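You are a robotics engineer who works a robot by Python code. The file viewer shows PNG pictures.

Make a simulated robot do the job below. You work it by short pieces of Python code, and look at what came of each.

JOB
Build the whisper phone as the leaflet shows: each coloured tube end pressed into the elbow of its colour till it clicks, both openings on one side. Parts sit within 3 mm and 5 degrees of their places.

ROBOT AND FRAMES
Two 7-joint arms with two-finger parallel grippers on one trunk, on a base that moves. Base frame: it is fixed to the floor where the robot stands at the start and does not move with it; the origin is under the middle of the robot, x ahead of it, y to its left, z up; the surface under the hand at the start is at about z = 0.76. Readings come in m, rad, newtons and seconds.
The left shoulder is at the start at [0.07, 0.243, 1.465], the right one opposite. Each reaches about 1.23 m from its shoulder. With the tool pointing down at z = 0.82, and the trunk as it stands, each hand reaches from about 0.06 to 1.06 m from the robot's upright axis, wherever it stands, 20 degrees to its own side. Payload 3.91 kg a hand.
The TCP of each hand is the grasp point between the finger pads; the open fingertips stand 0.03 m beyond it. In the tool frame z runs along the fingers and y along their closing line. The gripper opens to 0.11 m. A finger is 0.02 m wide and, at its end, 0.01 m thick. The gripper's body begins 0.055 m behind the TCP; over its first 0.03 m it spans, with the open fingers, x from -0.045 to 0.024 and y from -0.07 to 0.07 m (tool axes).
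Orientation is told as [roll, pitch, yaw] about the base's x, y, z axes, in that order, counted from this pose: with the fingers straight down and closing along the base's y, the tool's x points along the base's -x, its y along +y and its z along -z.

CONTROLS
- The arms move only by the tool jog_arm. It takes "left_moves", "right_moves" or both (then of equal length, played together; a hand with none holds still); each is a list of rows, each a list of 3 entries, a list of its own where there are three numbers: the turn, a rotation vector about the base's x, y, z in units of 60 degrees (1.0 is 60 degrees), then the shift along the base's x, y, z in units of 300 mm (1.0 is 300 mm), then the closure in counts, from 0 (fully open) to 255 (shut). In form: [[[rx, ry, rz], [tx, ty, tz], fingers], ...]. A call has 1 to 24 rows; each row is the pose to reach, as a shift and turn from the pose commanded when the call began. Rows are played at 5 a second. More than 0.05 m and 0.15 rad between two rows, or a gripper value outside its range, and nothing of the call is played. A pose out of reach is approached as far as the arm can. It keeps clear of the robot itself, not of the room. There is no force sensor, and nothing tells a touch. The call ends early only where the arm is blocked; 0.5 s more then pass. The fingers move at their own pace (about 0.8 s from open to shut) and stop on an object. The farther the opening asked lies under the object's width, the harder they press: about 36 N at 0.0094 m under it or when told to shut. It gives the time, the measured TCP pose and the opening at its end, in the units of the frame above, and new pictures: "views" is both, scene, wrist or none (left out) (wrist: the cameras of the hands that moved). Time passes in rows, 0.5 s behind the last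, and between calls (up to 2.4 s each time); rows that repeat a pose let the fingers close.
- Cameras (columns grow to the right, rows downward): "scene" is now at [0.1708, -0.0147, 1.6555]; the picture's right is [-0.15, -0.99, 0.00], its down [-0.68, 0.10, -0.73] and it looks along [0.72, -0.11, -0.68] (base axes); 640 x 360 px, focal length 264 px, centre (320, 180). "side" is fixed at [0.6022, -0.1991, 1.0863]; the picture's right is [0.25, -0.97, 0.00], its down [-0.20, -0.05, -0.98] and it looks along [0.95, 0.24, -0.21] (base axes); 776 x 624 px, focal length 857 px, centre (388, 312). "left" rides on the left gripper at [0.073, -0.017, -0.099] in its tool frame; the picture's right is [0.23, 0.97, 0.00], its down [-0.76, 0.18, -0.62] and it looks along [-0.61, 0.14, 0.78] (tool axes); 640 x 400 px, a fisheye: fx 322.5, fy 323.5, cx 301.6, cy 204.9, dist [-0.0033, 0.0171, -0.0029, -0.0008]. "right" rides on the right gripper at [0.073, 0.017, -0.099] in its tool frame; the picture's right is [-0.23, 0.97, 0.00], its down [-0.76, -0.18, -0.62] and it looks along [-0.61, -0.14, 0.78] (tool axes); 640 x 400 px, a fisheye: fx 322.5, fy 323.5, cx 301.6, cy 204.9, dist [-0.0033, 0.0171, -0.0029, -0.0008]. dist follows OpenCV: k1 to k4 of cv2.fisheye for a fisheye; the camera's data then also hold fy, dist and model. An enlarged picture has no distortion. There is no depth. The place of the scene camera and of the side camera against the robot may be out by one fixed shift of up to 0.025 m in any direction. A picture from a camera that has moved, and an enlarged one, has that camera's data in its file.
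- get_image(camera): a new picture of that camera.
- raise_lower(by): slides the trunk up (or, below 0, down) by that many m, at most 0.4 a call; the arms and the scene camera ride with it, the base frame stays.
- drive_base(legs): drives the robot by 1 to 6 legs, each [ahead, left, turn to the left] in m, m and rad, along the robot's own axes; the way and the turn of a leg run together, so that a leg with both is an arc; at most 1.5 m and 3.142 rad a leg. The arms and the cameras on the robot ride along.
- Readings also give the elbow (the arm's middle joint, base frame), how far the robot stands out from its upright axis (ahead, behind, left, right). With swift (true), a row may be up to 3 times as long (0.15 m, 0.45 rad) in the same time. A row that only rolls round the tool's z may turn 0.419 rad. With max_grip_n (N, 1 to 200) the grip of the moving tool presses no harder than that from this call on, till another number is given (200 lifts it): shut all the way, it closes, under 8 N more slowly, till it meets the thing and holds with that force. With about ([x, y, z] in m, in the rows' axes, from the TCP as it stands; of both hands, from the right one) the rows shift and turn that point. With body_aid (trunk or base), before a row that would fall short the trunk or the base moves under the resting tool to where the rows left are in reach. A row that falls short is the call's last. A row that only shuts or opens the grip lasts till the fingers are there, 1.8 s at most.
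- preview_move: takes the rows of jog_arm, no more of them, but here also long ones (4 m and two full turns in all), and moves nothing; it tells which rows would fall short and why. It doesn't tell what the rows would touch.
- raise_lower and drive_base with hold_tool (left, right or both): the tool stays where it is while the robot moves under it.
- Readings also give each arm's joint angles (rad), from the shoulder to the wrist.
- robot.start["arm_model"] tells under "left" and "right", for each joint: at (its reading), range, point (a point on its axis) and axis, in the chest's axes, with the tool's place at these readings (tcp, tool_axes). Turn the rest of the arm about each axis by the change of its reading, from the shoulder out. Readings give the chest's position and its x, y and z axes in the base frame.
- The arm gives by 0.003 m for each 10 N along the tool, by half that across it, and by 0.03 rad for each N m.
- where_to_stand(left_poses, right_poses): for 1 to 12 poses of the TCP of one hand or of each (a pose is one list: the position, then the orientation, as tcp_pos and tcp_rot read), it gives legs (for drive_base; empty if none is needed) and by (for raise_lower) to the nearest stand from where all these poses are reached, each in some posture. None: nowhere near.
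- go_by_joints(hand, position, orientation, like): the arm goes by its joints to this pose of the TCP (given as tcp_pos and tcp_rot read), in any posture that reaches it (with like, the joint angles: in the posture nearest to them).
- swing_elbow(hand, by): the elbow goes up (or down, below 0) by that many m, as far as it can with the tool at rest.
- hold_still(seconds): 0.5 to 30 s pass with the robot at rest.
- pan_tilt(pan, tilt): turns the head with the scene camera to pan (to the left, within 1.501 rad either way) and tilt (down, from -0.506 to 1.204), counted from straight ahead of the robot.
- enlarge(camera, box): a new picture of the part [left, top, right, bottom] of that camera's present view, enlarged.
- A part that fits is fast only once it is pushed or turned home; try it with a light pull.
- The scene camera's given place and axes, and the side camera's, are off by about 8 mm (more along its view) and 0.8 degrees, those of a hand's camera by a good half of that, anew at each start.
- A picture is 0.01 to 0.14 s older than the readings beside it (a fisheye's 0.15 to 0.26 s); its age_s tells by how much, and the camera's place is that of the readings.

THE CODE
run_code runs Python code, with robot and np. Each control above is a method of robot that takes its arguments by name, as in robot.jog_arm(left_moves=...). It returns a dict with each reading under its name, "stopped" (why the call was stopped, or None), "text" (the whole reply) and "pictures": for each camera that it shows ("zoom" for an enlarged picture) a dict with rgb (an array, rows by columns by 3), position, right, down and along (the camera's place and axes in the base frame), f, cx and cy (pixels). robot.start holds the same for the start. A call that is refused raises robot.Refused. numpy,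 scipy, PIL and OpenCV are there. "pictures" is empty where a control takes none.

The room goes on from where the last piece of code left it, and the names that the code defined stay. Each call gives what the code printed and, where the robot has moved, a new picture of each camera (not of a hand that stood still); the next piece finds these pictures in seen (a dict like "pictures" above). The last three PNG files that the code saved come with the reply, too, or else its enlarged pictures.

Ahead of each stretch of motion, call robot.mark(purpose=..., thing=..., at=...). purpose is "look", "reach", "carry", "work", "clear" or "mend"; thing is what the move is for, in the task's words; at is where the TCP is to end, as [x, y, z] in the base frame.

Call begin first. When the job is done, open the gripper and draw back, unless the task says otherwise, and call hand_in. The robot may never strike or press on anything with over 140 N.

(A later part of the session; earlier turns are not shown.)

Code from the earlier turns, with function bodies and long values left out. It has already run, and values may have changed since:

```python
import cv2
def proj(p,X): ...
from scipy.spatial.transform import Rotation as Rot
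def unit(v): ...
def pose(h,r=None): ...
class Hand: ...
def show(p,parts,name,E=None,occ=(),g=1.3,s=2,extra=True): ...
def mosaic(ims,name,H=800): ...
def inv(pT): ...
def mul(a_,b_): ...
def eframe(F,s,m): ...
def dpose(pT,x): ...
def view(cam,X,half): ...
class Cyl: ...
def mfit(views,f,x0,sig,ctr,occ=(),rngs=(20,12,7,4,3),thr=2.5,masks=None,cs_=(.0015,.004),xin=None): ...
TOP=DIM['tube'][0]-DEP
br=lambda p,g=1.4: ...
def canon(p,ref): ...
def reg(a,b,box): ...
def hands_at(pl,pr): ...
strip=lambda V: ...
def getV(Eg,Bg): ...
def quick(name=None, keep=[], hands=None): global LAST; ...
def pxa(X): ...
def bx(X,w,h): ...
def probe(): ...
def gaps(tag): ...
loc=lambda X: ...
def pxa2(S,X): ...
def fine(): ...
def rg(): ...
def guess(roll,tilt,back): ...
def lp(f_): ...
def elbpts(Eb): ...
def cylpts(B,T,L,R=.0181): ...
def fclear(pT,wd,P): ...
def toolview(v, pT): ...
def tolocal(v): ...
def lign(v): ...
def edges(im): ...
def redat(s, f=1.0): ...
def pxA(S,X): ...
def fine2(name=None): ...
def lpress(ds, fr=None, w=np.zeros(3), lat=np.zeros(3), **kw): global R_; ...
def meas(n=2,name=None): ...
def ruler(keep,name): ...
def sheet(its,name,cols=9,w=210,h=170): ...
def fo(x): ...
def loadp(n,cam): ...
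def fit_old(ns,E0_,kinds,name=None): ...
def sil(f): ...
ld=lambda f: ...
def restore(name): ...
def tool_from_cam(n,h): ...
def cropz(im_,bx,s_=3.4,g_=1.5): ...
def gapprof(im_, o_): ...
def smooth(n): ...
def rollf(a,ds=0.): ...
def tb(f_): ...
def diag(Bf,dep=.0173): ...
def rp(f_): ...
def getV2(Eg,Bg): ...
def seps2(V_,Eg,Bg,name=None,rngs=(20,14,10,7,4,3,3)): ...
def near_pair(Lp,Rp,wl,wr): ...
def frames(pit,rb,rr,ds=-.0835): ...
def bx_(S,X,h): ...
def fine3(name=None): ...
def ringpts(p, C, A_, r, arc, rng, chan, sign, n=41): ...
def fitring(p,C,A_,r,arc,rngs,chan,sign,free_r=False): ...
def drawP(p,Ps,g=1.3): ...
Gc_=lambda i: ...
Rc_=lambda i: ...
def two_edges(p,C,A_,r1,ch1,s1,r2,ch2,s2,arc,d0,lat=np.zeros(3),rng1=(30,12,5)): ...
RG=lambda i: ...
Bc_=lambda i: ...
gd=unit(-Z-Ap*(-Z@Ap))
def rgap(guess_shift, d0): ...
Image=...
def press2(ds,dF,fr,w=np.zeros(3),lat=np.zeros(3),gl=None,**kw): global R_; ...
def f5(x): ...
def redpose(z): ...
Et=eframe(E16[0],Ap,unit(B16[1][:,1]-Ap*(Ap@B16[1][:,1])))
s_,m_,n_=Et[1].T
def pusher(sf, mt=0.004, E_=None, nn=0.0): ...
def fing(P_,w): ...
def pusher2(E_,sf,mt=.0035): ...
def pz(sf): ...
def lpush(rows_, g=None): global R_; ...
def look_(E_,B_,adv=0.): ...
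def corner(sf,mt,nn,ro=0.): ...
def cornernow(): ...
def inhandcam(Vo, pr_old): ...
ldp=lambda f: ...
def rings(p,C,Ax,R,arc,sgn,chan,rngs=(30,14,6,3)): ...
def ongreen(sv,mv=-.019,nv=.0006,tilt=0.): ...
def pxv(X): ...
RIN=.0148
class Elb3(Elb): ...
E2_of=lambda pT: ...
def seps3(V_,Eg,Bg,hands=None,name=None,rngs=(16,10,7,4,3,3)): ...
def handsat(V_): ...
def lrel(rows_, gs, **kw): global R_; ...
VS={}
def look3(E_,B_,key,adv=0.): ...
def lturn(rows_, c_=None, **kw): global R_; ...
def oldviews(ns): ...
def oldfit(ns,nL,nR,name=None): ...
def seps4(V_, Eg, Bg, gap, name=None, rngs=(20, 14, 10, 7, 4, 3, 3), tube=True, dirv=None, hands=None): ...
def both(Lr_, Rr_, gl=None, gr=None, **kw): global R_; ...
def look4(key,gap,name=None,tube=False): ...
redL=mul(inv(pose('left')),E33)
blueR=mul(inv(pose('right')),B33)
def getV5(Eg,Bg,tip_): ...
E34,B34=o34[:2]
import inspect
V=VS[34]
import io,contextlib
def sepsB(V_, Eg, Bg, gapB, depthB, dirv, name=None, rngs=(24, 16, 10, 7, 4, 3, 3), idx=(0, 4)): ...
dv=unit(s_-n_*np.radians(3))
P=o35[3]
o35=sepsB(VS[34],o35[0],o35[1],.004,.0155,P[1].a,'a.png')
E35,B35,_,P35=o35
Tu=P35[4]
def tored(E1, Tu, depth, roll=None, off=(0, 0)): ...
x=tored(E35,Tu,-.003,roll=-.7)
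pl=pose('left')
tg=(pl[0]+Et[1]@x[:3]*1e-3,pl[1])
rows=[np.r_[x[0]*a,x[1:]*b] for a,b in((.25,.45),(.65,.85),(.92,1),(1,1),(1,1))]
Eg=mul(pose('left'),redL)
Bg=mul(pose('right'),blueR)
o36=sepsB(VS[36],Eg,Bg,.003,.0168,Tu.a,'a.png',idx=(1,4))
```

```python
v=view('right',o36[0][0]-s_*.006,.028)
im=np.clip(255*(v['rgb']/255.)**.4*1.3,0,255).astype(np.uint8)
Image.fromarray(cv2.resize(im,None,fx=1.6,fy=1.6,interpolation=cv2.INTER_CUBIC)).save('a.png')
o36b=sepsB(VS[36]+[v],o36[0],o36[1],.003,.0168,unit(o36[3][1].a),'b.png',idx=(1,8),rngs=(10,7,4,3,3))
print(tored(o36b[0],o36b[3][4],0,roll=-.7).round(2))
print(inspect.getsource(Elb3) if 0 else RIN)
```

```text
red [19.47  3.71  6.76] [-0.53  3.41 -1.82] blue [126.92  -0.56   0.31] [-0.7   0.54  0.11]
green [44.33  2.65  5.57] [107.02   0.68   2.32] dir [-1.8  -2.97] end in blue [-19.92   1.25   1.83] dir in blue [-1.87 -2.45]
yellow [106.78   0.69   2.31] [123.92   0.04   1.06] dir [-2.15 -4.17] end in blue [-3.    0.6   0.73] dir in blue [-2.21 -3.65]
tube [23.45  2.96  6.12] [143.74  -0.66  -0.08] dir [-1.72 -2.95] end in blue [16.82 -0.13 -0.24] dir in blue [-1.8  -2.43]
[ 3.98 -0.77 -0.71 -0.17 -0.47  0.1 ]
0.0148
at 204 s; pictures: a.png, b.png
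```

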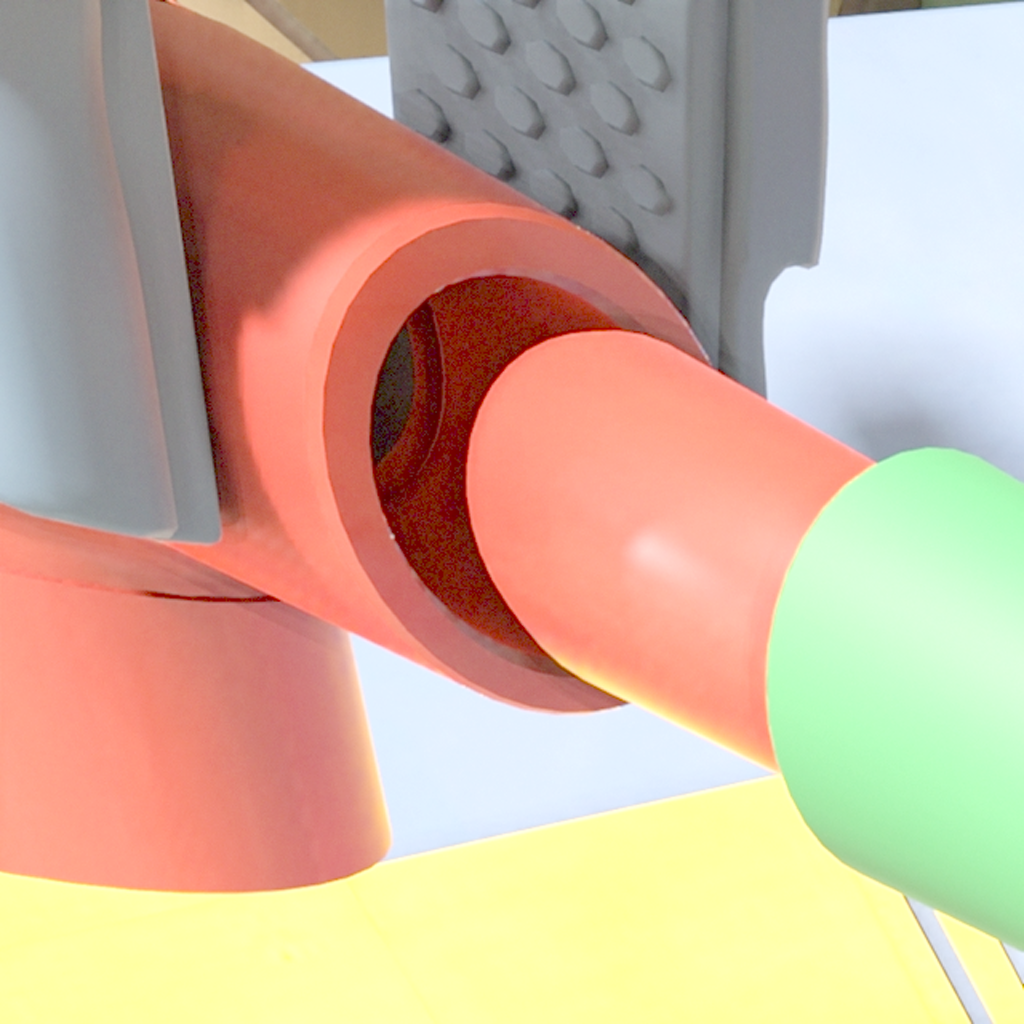

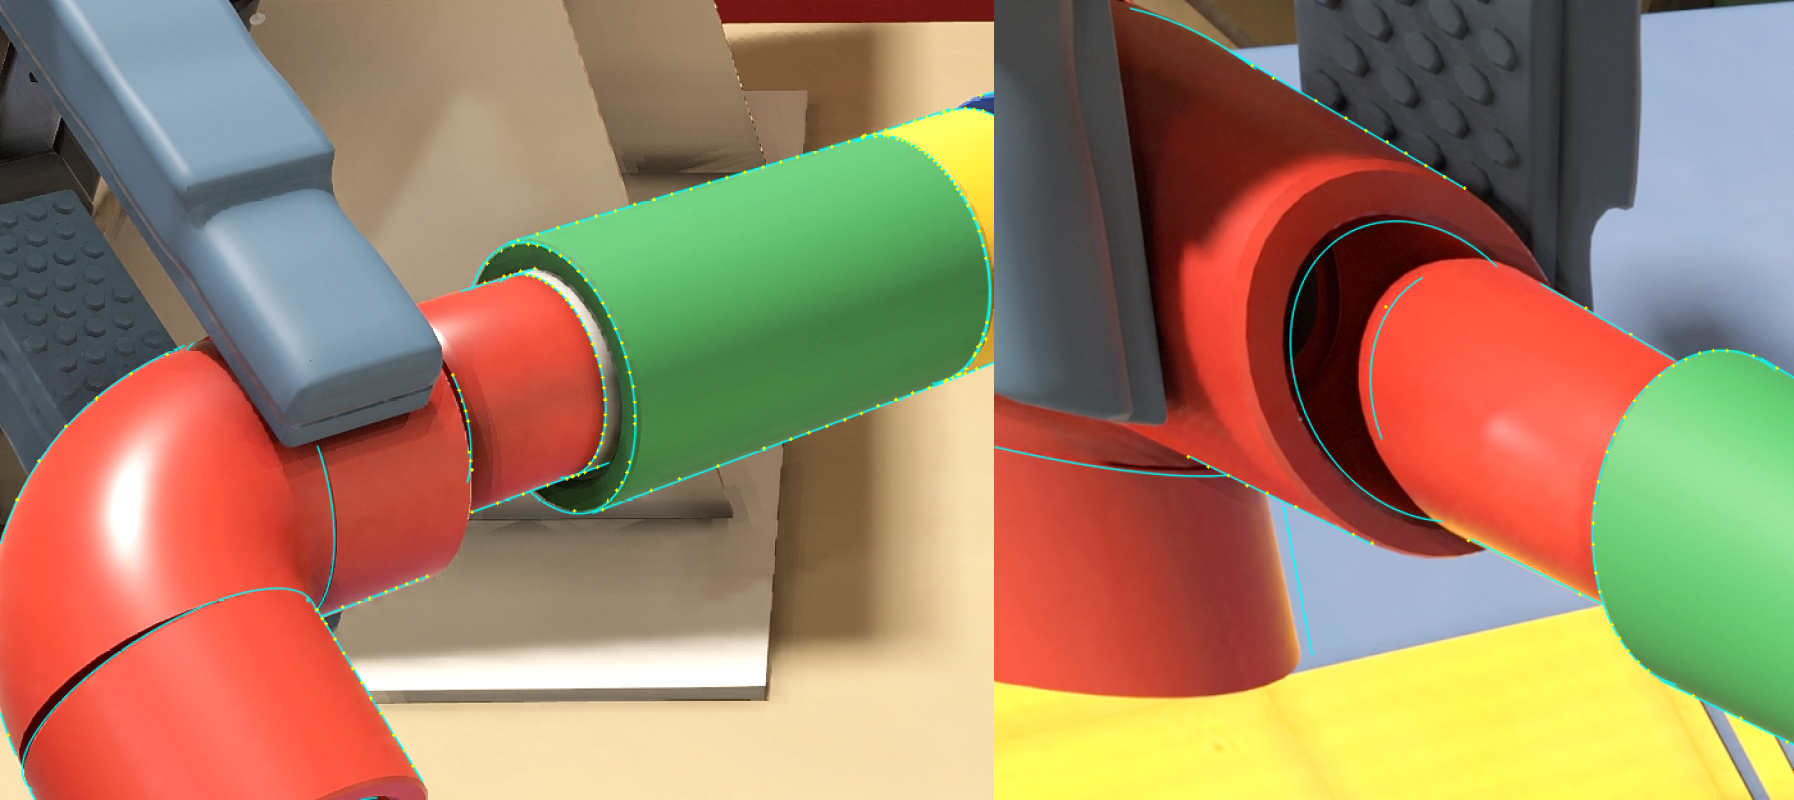

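```python
E36,B36,_,P36=o36b; Tu=P36[4]
def withrel(E1,B1):
    global redL,blueR
    redL=mul(inv(pose('left')),E1); blueR=mul(inv(pose('right')),B1)
withrel(E36,B36)
rows=[tored(E36,Tu,d_,roll=-.7,off=(-.05,0)) for d_ in(-.0025,-.0005,.003,.008,.013,.016,.016,.016)]
print(np.round(rows,2))
robot.mark(purpose='mend',thing='red elbow onto the red tube end',at=(pose('left')[0]+Et[1]@rows[-1][:3]*1e-3).tolist())
both(rows,None)
Eg=mul(pose('left'),redL); Bg=mul(pose('right'),blueR); VS[37]=getV2(Eg,Bg)
o37=sepsB(VS[37],Eg,Bg,.003,.0168,Tu.a,'a.png',idx=(0,4))
```

```text
[[ 1.48 -0.75 -0.58 -0.17 -0.47  0.1 ]
 [ 3.48 -0.81 -0.68 -0.17 -0.47  0.1 ]
 [ 6.97 -0.91 -0.86 -0.17 -0.47  0.1 ]
 [11.96 -1.06 -1.12 -0.17 -0.47  0.1 ]
 [16.96 -1.21 -1.38 -0.17 -0.47  0.1 ]
 [19.95 -1.3  -1.53 -0.17 -0.47  0.1 ]
 [19.95 -1.3  -1.53 -0.17 -0.47  0.1 ]
 [19.95 -1.3  -1.53 -0.17 -0.47  0.1 ]]
left moved [19.96 -1.53 -0.68] [-0.51 -0.26  0.14] 0.0349  right moved [ 0.08 -0.05  0.03] [-0.08 -0.12  0.07] 0.0414  205.7 None
red [38.41  2.28  5.25] [-0.92  1.95 -1.65] blue [127.39  -0.31   0.65] [-0.72  0.25  0.07]
green [44.68  2.36  5.72] [107.39   0.83   2.72] dir [-1.4  -2.74] end in blue [-20.01   1.14   2.  ] dir in blue [-1.44 -2.5 ]
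yellow [107.19   0.77   2.73] [124.34   0.19   1.52] dir [-1.94 -4.02] end in blue [-3.06  0.49  0.87] dir in blue [-1.96 -3.79]
tube [23.48 -0.06  5.25] [143.86  -0.48  -0.11] dir [-0.2  -2.55] end in blue [16.47 -0.18 -0.69] dir in blue [-0.24 -2.3 ]
at 206 s; pictures: scene, left, side, a.png
```

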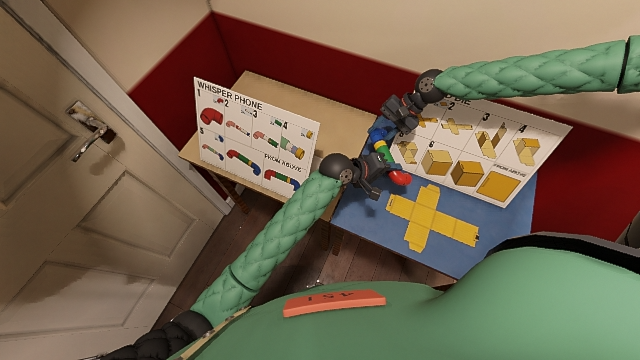

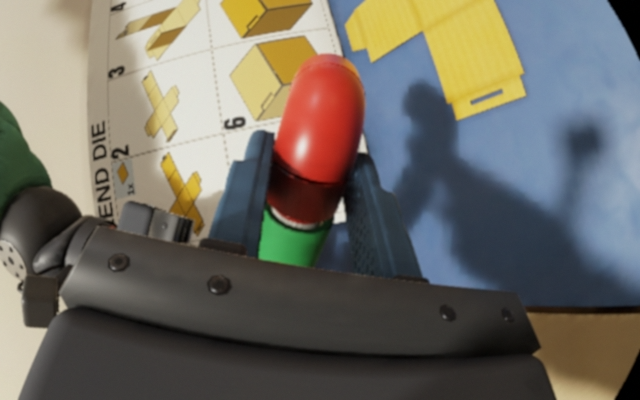

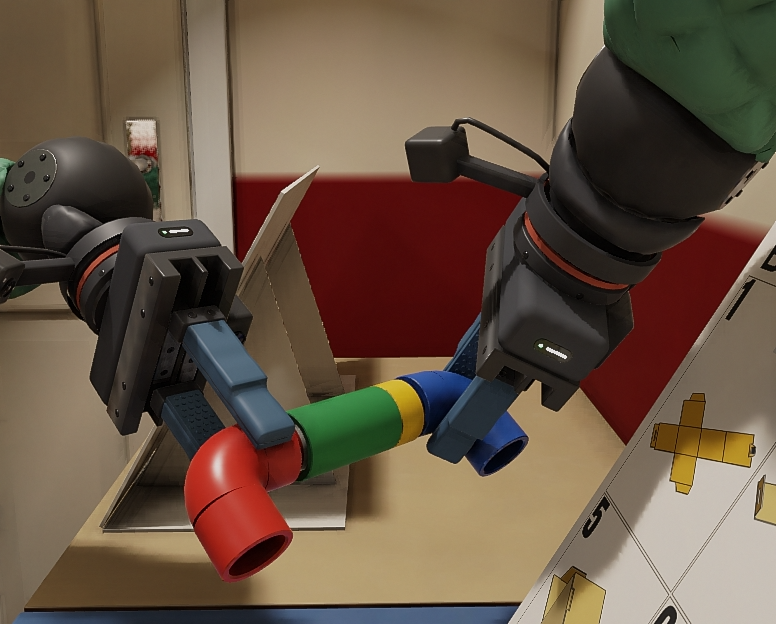

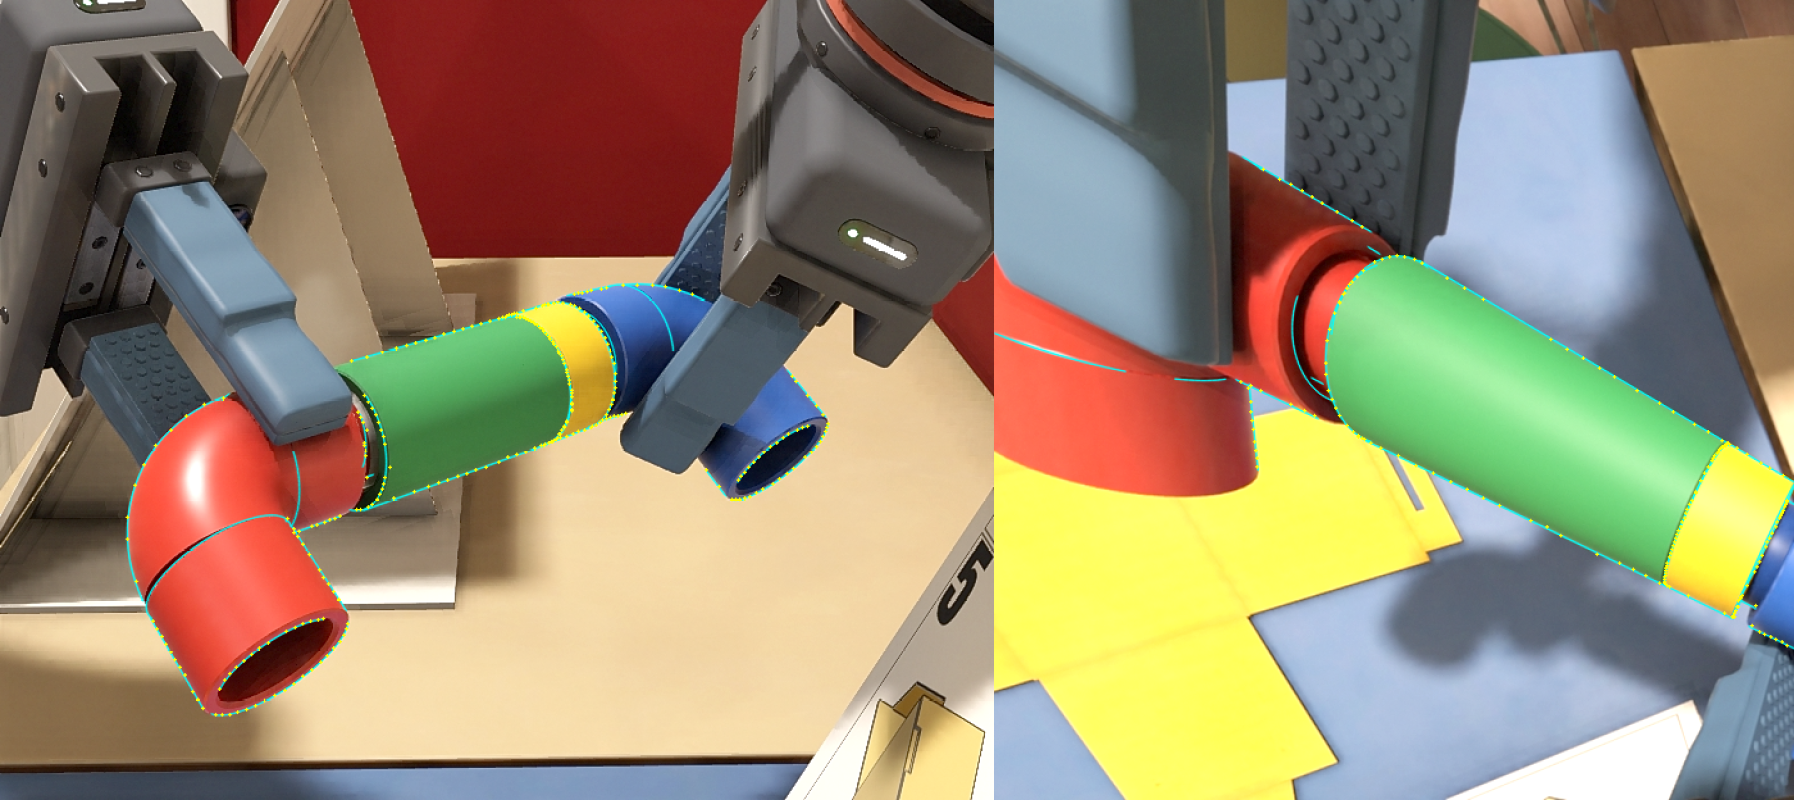

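```python
def gaps(key,name=None,gapB=.003):
    Eg=mul(pose('left'),redL); Bg=mul(pose('right'),blueR); VS[key]=getV2(Eg,Bg)
    V_=VS[key]; A_=unit(Bg[0]-Eg[0]); D_=(Bg[0]-Eg[0])@A_
    return seps4(V_,Eg,Bg,D_-.08-gapB,name,tube=False)
def sidez(name):
    Eg=mul(pose('left'),redL); Bg=mul(pose('right'),blueR)
    a_=view('side',Eg[0]+s_*.002,.024); b_=view('right',Bg[0]-s_*.002,.024); c_=view('right',Eg[0]+s_*.002,.024)
    mosaic([br(a_,1.2),br(c_,1.2),br(b_,1.2)],name,620); return a_,b_,c_
a_=unit(P36[4].a); aE=Et[1].T@a_
cant=np.array([0,1.2,1.85,0,.67,-.44])
rows=[np.r_[aE*d_,0,0,0]+cant*k_ for d_,k_ in((1,.5),(2.2,1),(3.4,1),(4.5,1),(5.5,1),(6.5,1),(7.3,1),(8,1),(8,1),(8,1))]
robot.mark(purpose='work',thing='red elbow pressed on till it clicks',at=(pose('left')[0]+Et[1]@rows[-1][:3]*1e-3).tolist())
both(rows,None)
o38=gaps(38,'a.png',.002); z38=sidez('b.png')
```

```text
left moved [7.78 0.39 2.1 ] [-0.04  0.64  0.1 ] 0.035  right moved [ 0.41 -0.23  0.89] [ 0.1   0.53 -0.03] 0.0414  207.8 None
depth mm 17.98  lateral (m,n) mm [-0.53 -0.75]  turn deg (roll,about m,about n) [ 0.04 -2.75  1.75]
   green: in red [1.03 0.23 0.22] dir [-0.08  0.19] dir in blue [-1.84 -2.56] ring top to blue 2.26
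   in Et: red [45.48  2.65  7.16] [-0.85  3.47 -1.76] blue [128.31  -0.48   1.41] [-0.8   0.73  0.02]
at 208 s; pictures: scene, left, side, a.png
```

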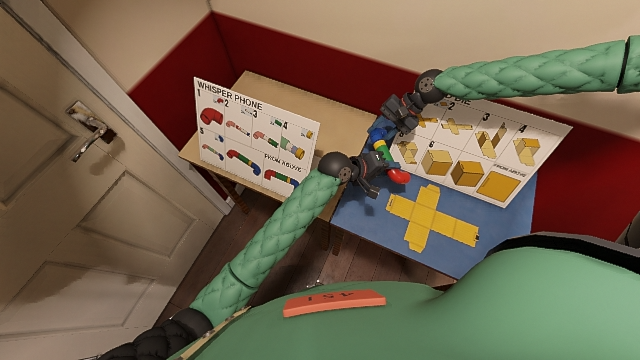

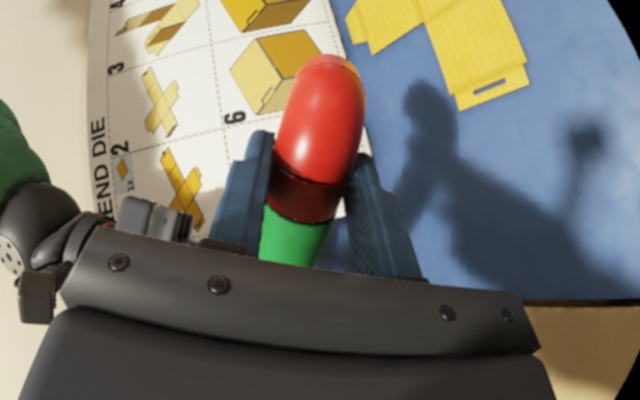

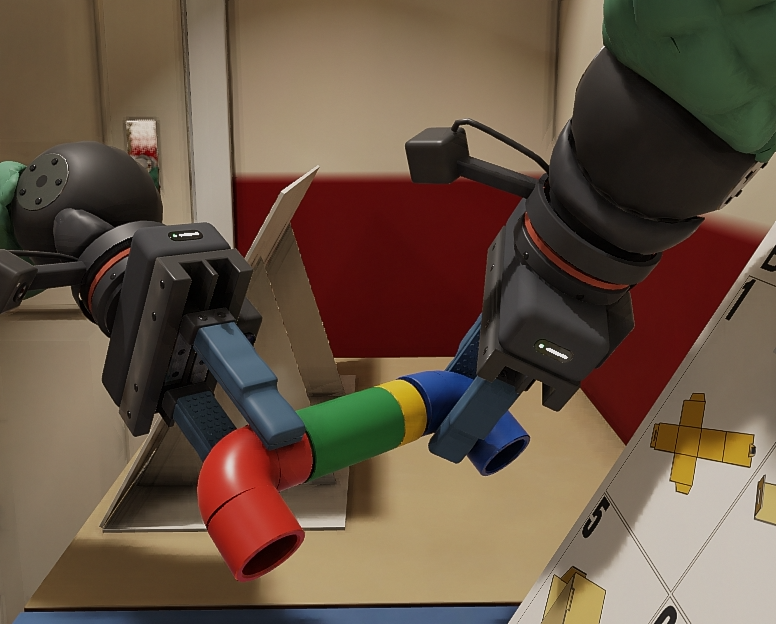

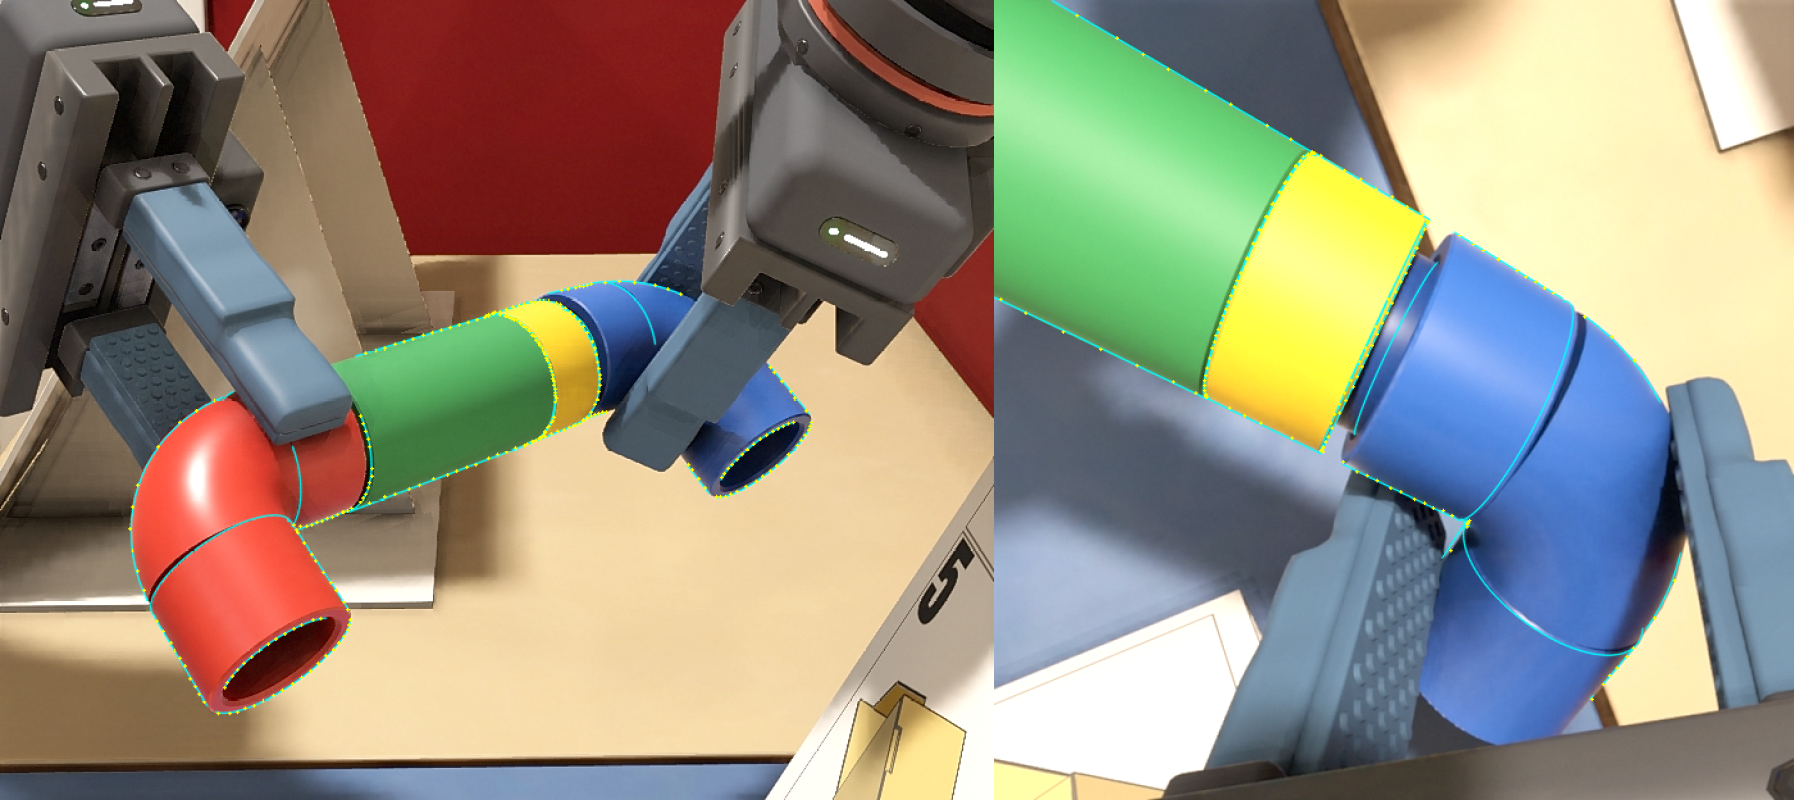

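View b.png

```text
The path b.png is not an absolute path, it should start with `/`. Maybe you meant /b.png?
```

```python
mosaic([br(z38[0],1.2),br(z38[2],1.2),br(z38[1],1.2)],'c.png',620)
import os; print(os.getcwd())
```

```text
/workdir/runs/start0
at 208 s; pictures: none, as the robot has not moved
```

```python
mosaic([br(z38[0],1.2),br(z38[2],1.2),br(z38[1],1.2)],'c.png',560)
```

```text
at 208 s; pictures: c.png
```

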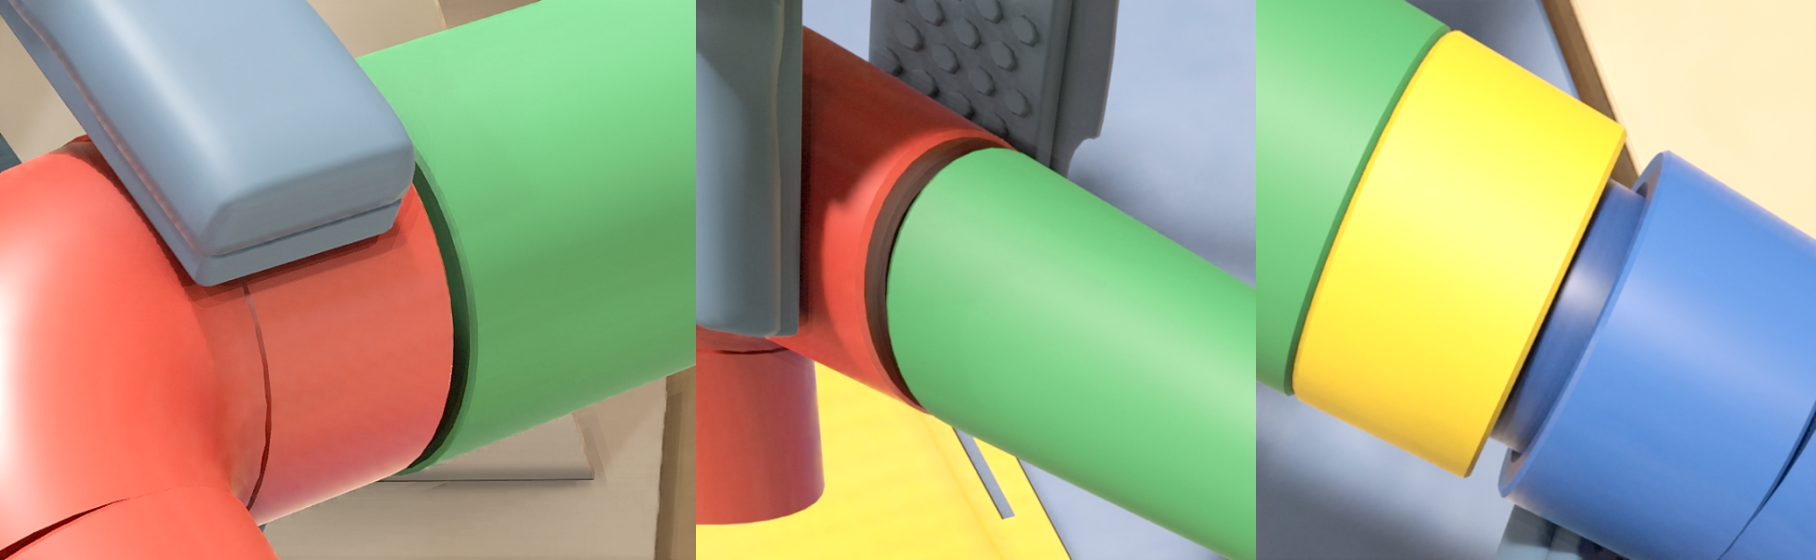

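```python
rows=[np.r_[-aE*d_,0,0,0] for d_ in(1.2,2.4,3.4,4,4,4)]
robot.mark(purpose='work',thing='light pull on the red elbow',at=(pose('left')[0]+Et[1]@rows[-1][:3]*1e-3).tolist())
both(rows,None)
o39=gaps(39,None,.0023)
def sidez(name):
    Eg=mul(pose('left'),redL); Bg=mul(pose('right'),blueR)
    a_=view('side',Eg[0]+s_*.002,.024); b_=view('right',Bg[0]-s_*.002,.024); c_=view('right',Eg[0]+s_*.002,.024)
    mosaic([br(a_,1.2),br(c_,1.2),br(b_,1.2)],name,560); return a_,b_,c_
z39=sidez('b.png')
```

```text
left moved [-3.01  0.99  0.33] [-0.02 -0.2  -0.28] 0.035  right moved [-0.95  1.2  -0.19] [-0.08  0.02 -0.26] 0.0414  209.1 None
depth mm 17.00  lateral (m,n) mm [-0.58 -0.95]  turn deg (roll,about m,about n) [ 0.03 -2.69  1.62]
   green: in red [2.66 0.18 0.11] dir [-0.11  0.05] dir in blue [-1.73 -2.65] ring top to blue 1.56
   in Et: red [43.14  3.65  7.48] [-0.84  3.35 -1.82] blue [126.94   0.36   1.64] [-0.8   0.67 -0.19]
at 209 s; pictures: scene, side, b.png
```

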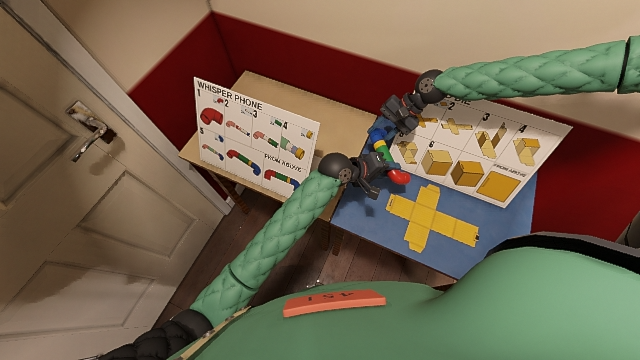

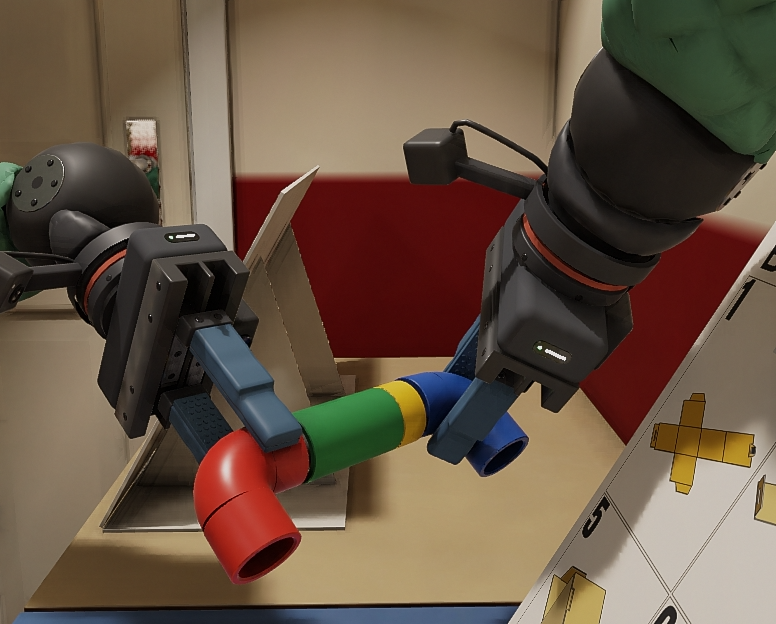

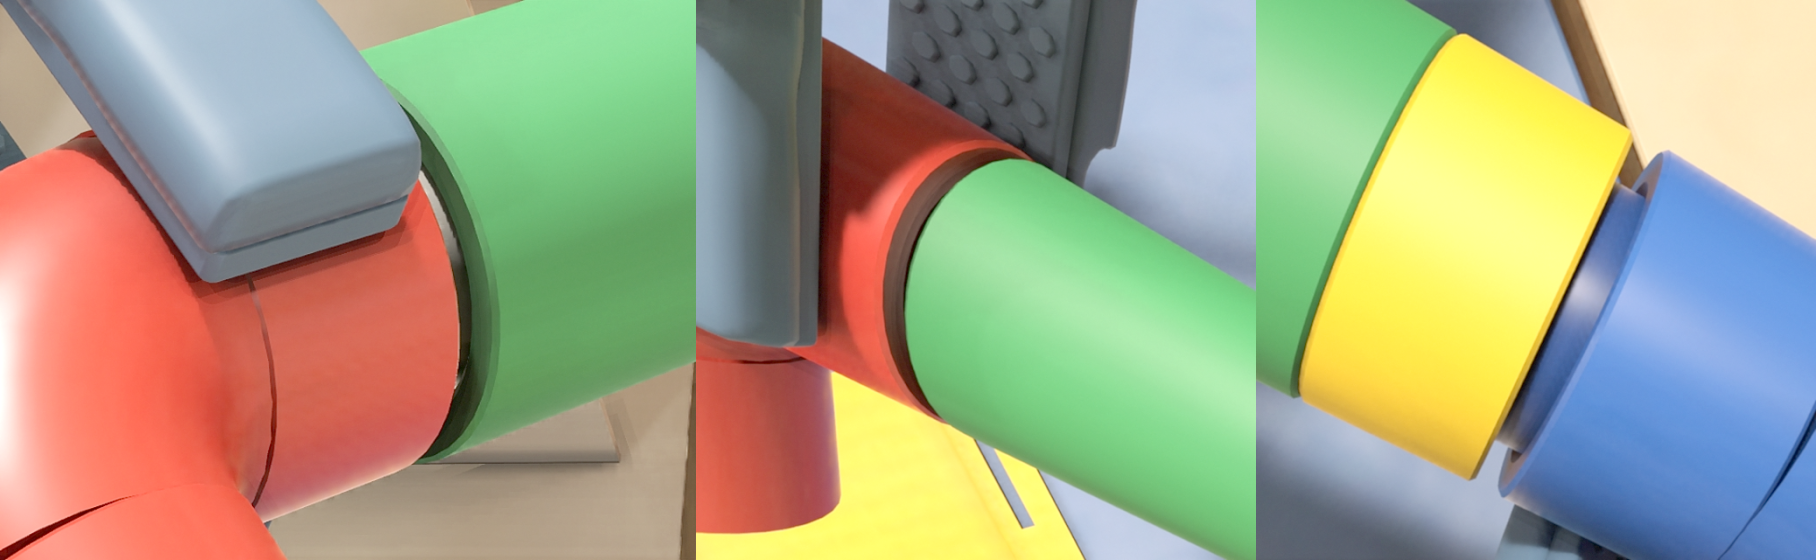

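```python
x=np.array([.3,-4.4,-6.45,.1,-2.85,2.0])
rows=[x*k_ for k_ in(.25,.6,.9,1,1,1)]
robot.mark(purpose='mend',thing='red elbow and tube into line with the blue elbow',at=(pose('left')[0]+Et[1]@rows[-1][:3]*1e-3).tolist())
both(rows,None)
o40=gaps(40,None,.0016); z40=sidez('b.png')
```

```text
left moved [ 1.07 -5.79 -8.35] [ 0.28 -2.72  1.9 ] 0.035  right moved [-0.17  0.04 -0.51] [ 0.02 -0.4   0.31] 0.0414  210.4 None
depth mm 18.10  lateral (m,n) mm [ 1.24 -0.59]  turn deg (roll,about m,about n) [-0.04  0.68  0.25]
   green: in red [3.09 0.49 0.38] dir [ 0.84 -0.11] dir in blue [0.6  0.58] ring top to blue 0.08
   in Et: red [43.51 -0.89  0.92] [-0.68 -0.25 -0.14] blue [126.47   0.14   0.68] [-0.72  0.43  0.1 ]
at 210 s; pictures: scene, left, side, b.png
```

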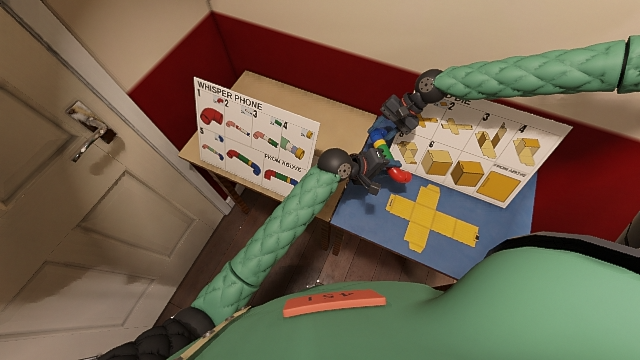

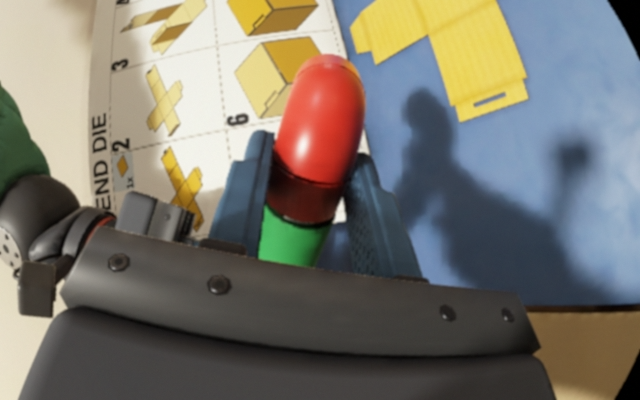

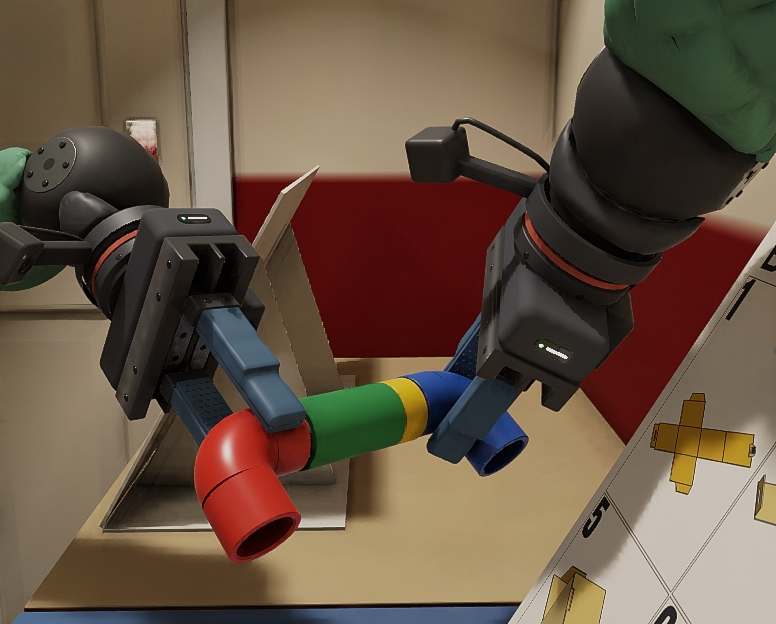

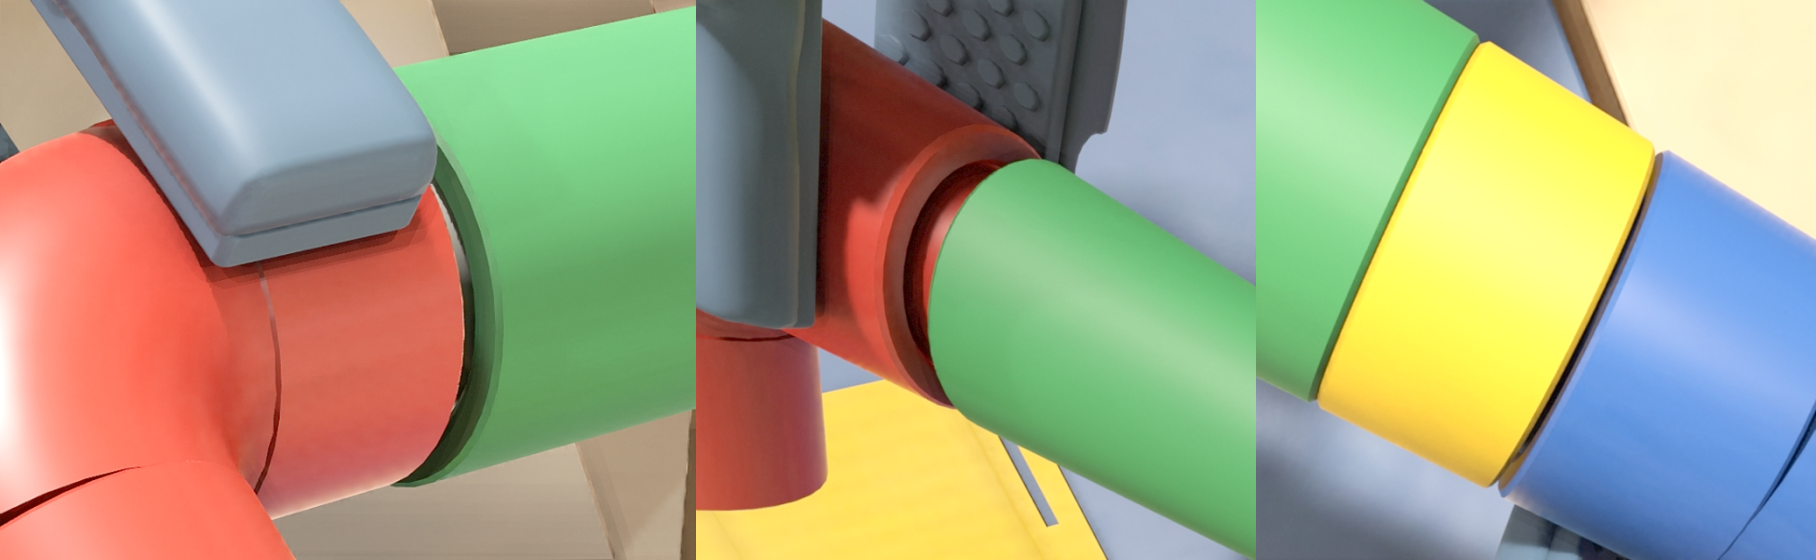

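```python
ref=VS[34][7]; Bq=o40[1]
Xm=Bq[0]+s_*.042+Bq[1][:,1]*.046
im0=canon(VS[34][1],VS[37][1]); S=VS[37][1]
print(proj(S,np.array([Xm,pose('right')[0]])))
mosaic([br({'rgb':canon(VS[k][1],S)},1.2) for k in(37,40)],'a.png',624)
```

```text
[[619.3066 404.688 ]
 [523.8941 200.8529]]
at 210 s; pictures: a.png
```

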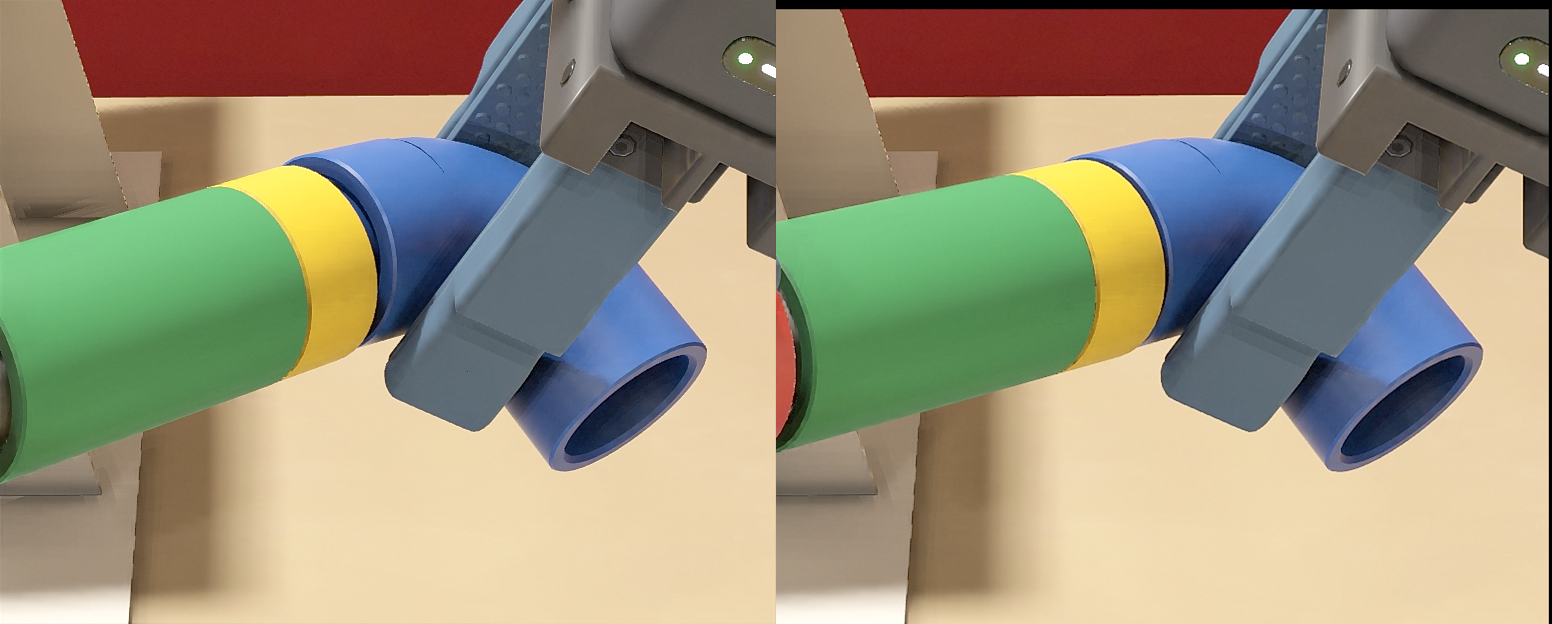

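```python
print('px per mm s,m,n',[np.diff(proj(S,np.array([Bq[0],Bq[0]+d*.001])),axis=0)[0].round(2) for d in(s_,m_,n_)])
boxes={'mouth':(560,330,720,480),'ftip':(395,300,500,440),'body':(545,30,700,170),'top':(400,125,470,185),'bg':(60,100,200,200)}
for k,i in((34,7),(36,7),(37,1),(38,1),(39,1),(40,1)):
    im=canon(VS[k][i],S); print(k,{n:reg(S['rgb'],im,b)[:2] for n,b in boxes.items()})
```

```text
px per mm s,m,n [array([ 3.91, -1.  ]), array([3.07, 4.19]), array([-2.47,  3.57])]
34 {'mouth': (np.float64(-2.02), np.float64(0.16)), 'ftip': (np.float64(-2.64), np.float64(0.53)), 'body': (np.float64(-3.14), np.float64(0.5)), 'top': (np.float64(-2.81), np.float64(0.24)), 'bg': (np.float64(16.54), np.float64(-2.52))}
36 {'mouth': (np.float64(-0.13), np.float64(-0.12)), 'ftip': (np.float64(-0.03), np.float64(-0.04)), 'body': (np.float64(-0.1), np.float64(-0.06)), 'top': (np.float64(-0.09), np.float64(-0.04)), 'bg': (np.float64(16.61), np.float64(-2.52))}
37 {'mouth': (np.float64(-0.1), np.float64(-0.07)), 'ftip': (np.float64(-0.08), np.float64(-0.02)), 'body': (np.float64(-0.06), np.float64(-0.06)), 'top': (np.float64(-0.06), np.float64(-0.02)), 'bg': (np.float64(-0.05), np.float64(-0.09))}
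38 {'mouth': (np.float64(5.42), np.float64(-1.57)), 'ftip': (np.float64(5.37), np.float64(-0.91)), 'body': (np.float64(2.09), np.float64(1.15)), 'top': (np.float64(4.86), np.float64(-0.13)), 'bg': (np.float64(0.17), np.float64(0.59))}
39 {'mouth': (np.float64(0.66), np.float64(1.82)), 'ftip': (np.float64(0.74), np.float64(3.09)), 'body': (np.float64(-2.37), np.float64(5.5)), 'top': (np.float64(-0.53), np.float64(3.07)), 'bg': (np.float64(0.14), np.float64(0.03))}
40 {'mouth': (np.float64(-0.36), np.float64(0.51)), 'ftip': (np.float64(0.04), np.float64(0.34)), 'body': (np.float64(0.57), np.float64(-0.04)), 'top': (np.float64(-0.04), np.float64(0.33)), 'bg': (np.float64(-0.38), np.float64(-2.12))}
at 210 s; pictures: none, as the robot has not moved
```

```python
withrel(o40[0],o40[1])
al=np.array([0,.9,.65,0,.45,.3])
rows=[al*k_+np.r_[d_,0,0,0,0,0] for d_,k_ in((.3,.6),(1,1),(2,1),(3,1),(4,1),(5,1),(5.8,1),(6.5,1),(6.5,1),(6.5,1),(6.5,1))]
robot.mark(purpose='work',thing='tube ends pressed into both elbows',at=(pose('left')[0]+Et[1]@rows[-1][:3]*1e-3).tolist())
both(rows,None)
def gauge(k,i=1):
    im=canon(VS[k][i],S); print('gauge',{n:tuple(float(t) for t in reg(S['rgb'],im,b)[:2]) for n,b in boxes.items() if n!='bg'})
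o41=gaps(41,None,.0002); gauge(41); z41=sidez('b.png')
```

```text
left moved [5.37 1.95 0.5 ] [0.09 0.54 0.46] 0.035  right moved [0.91 0.2  0.79] [-0.02  0.42 -0.15] 0.0414  212.7 None
depth mm 22.38  lateral (m,n) mm [-0.62  0.  ]  turn deg (roll,about m,about n) [-0.29 -0.04 -0.88]
   green: in red [-0.26 -0.15  0.21] dir [0.03 0.07] dir in blue [0.91 0.03] ring top to blue -0.73
   in Et: red [48.75  0.84  1.85] [-0.58  0.89  0.41] blue [127.43   0.77   0.64] [-0.88  0.84 -0.47]
gauge {'mouth': (7.83, -1.94), 'ftip': (7.85, -0.53), 'body': (5.08, 2.04), 'top': (6.43, -0.13)}
at 213 s; pictures: scene, left, side, b.png
```

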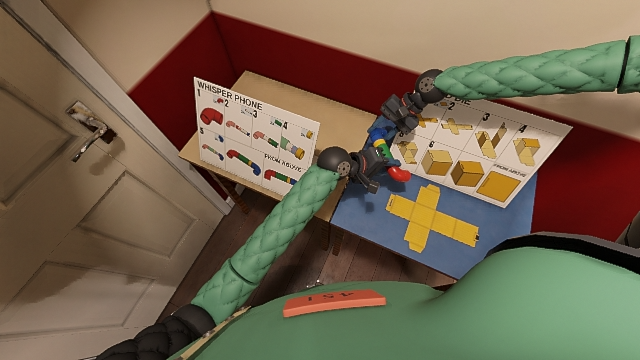

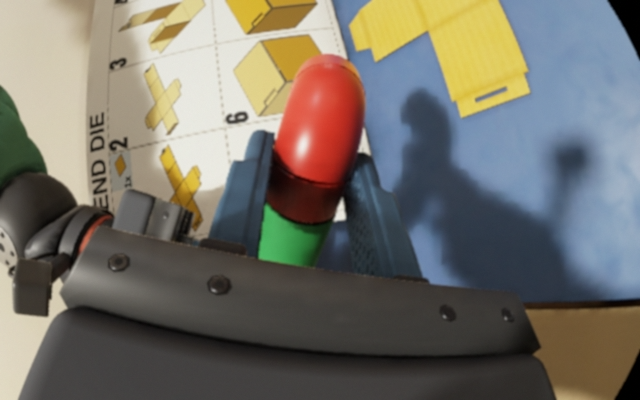

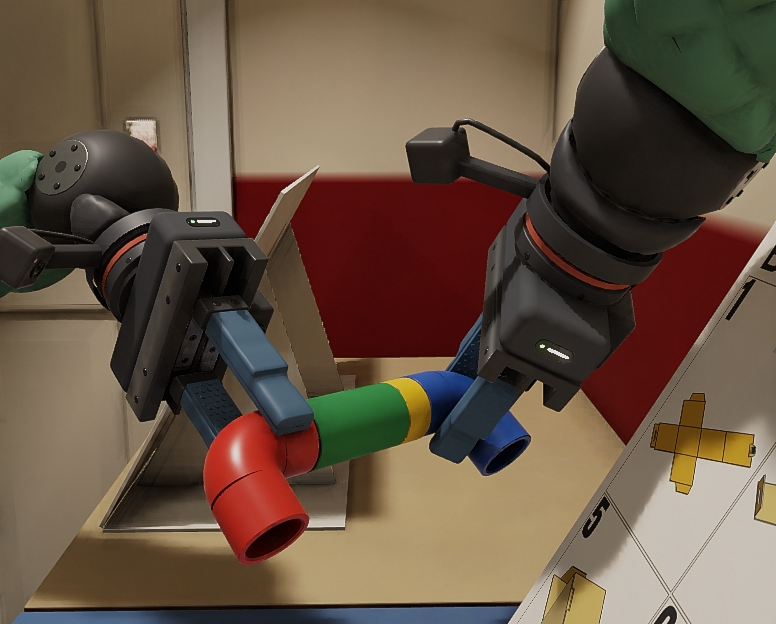

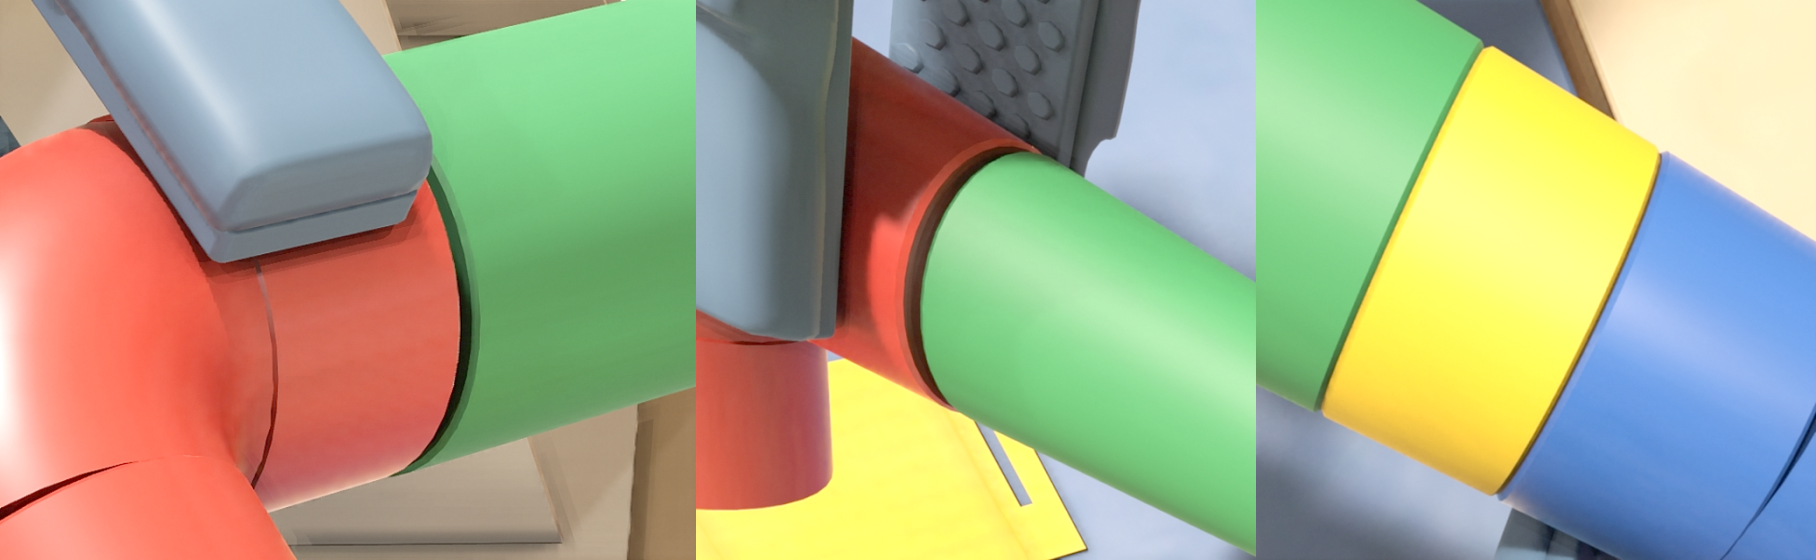

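```python
rows=[np.r_[-d_,0,0,0,0,0] for d_ in(1,2,3,3.8,4.5,5.1,5.5,5.5,5.5)]
robot.mark(purpose='work',thing='light pull on the red elbow',at=(pose('left')[0]+Et[1]@rows[-1][:3]*1e-3).tolist())
both(rows,None)
o42=gaps(42,None,.0002); gauge(42); z42=sidez('b.png')
```

```text
left moved [-4.06 -0.06  0.4 ] [-0.02  0.01 -0.29] 0.035  right moved [-1.24  0.15  0.09] [-0.01 -0.23  0.08] 0.0414  214.6 None
depth mm 19.09  lateral (m,n) mm [-0.25 -0.  ]  turn deg (roll,about m,about n) [-0.15  0.23 -0.13]
   green: in red [2.82 0.08 0.18] dir [-0.02  0.4 ] dir in blue [0.11 0.63] ring top to blue -0.6
   in Et: red [44.59  0.7   1.93] [-0.64  0.37  0.06] blue [126.56   0.54   1.4 ] [-0.79  0.6  -0.07]
gauge {'mouth': (-0.63, 2.14), 'ftip': (-0.59, 2.68), 'body': (-2.28, 3.97), 'top': (-1.03, 2.73)}
at 215 s; pictures: scene, left, side, b.png
```

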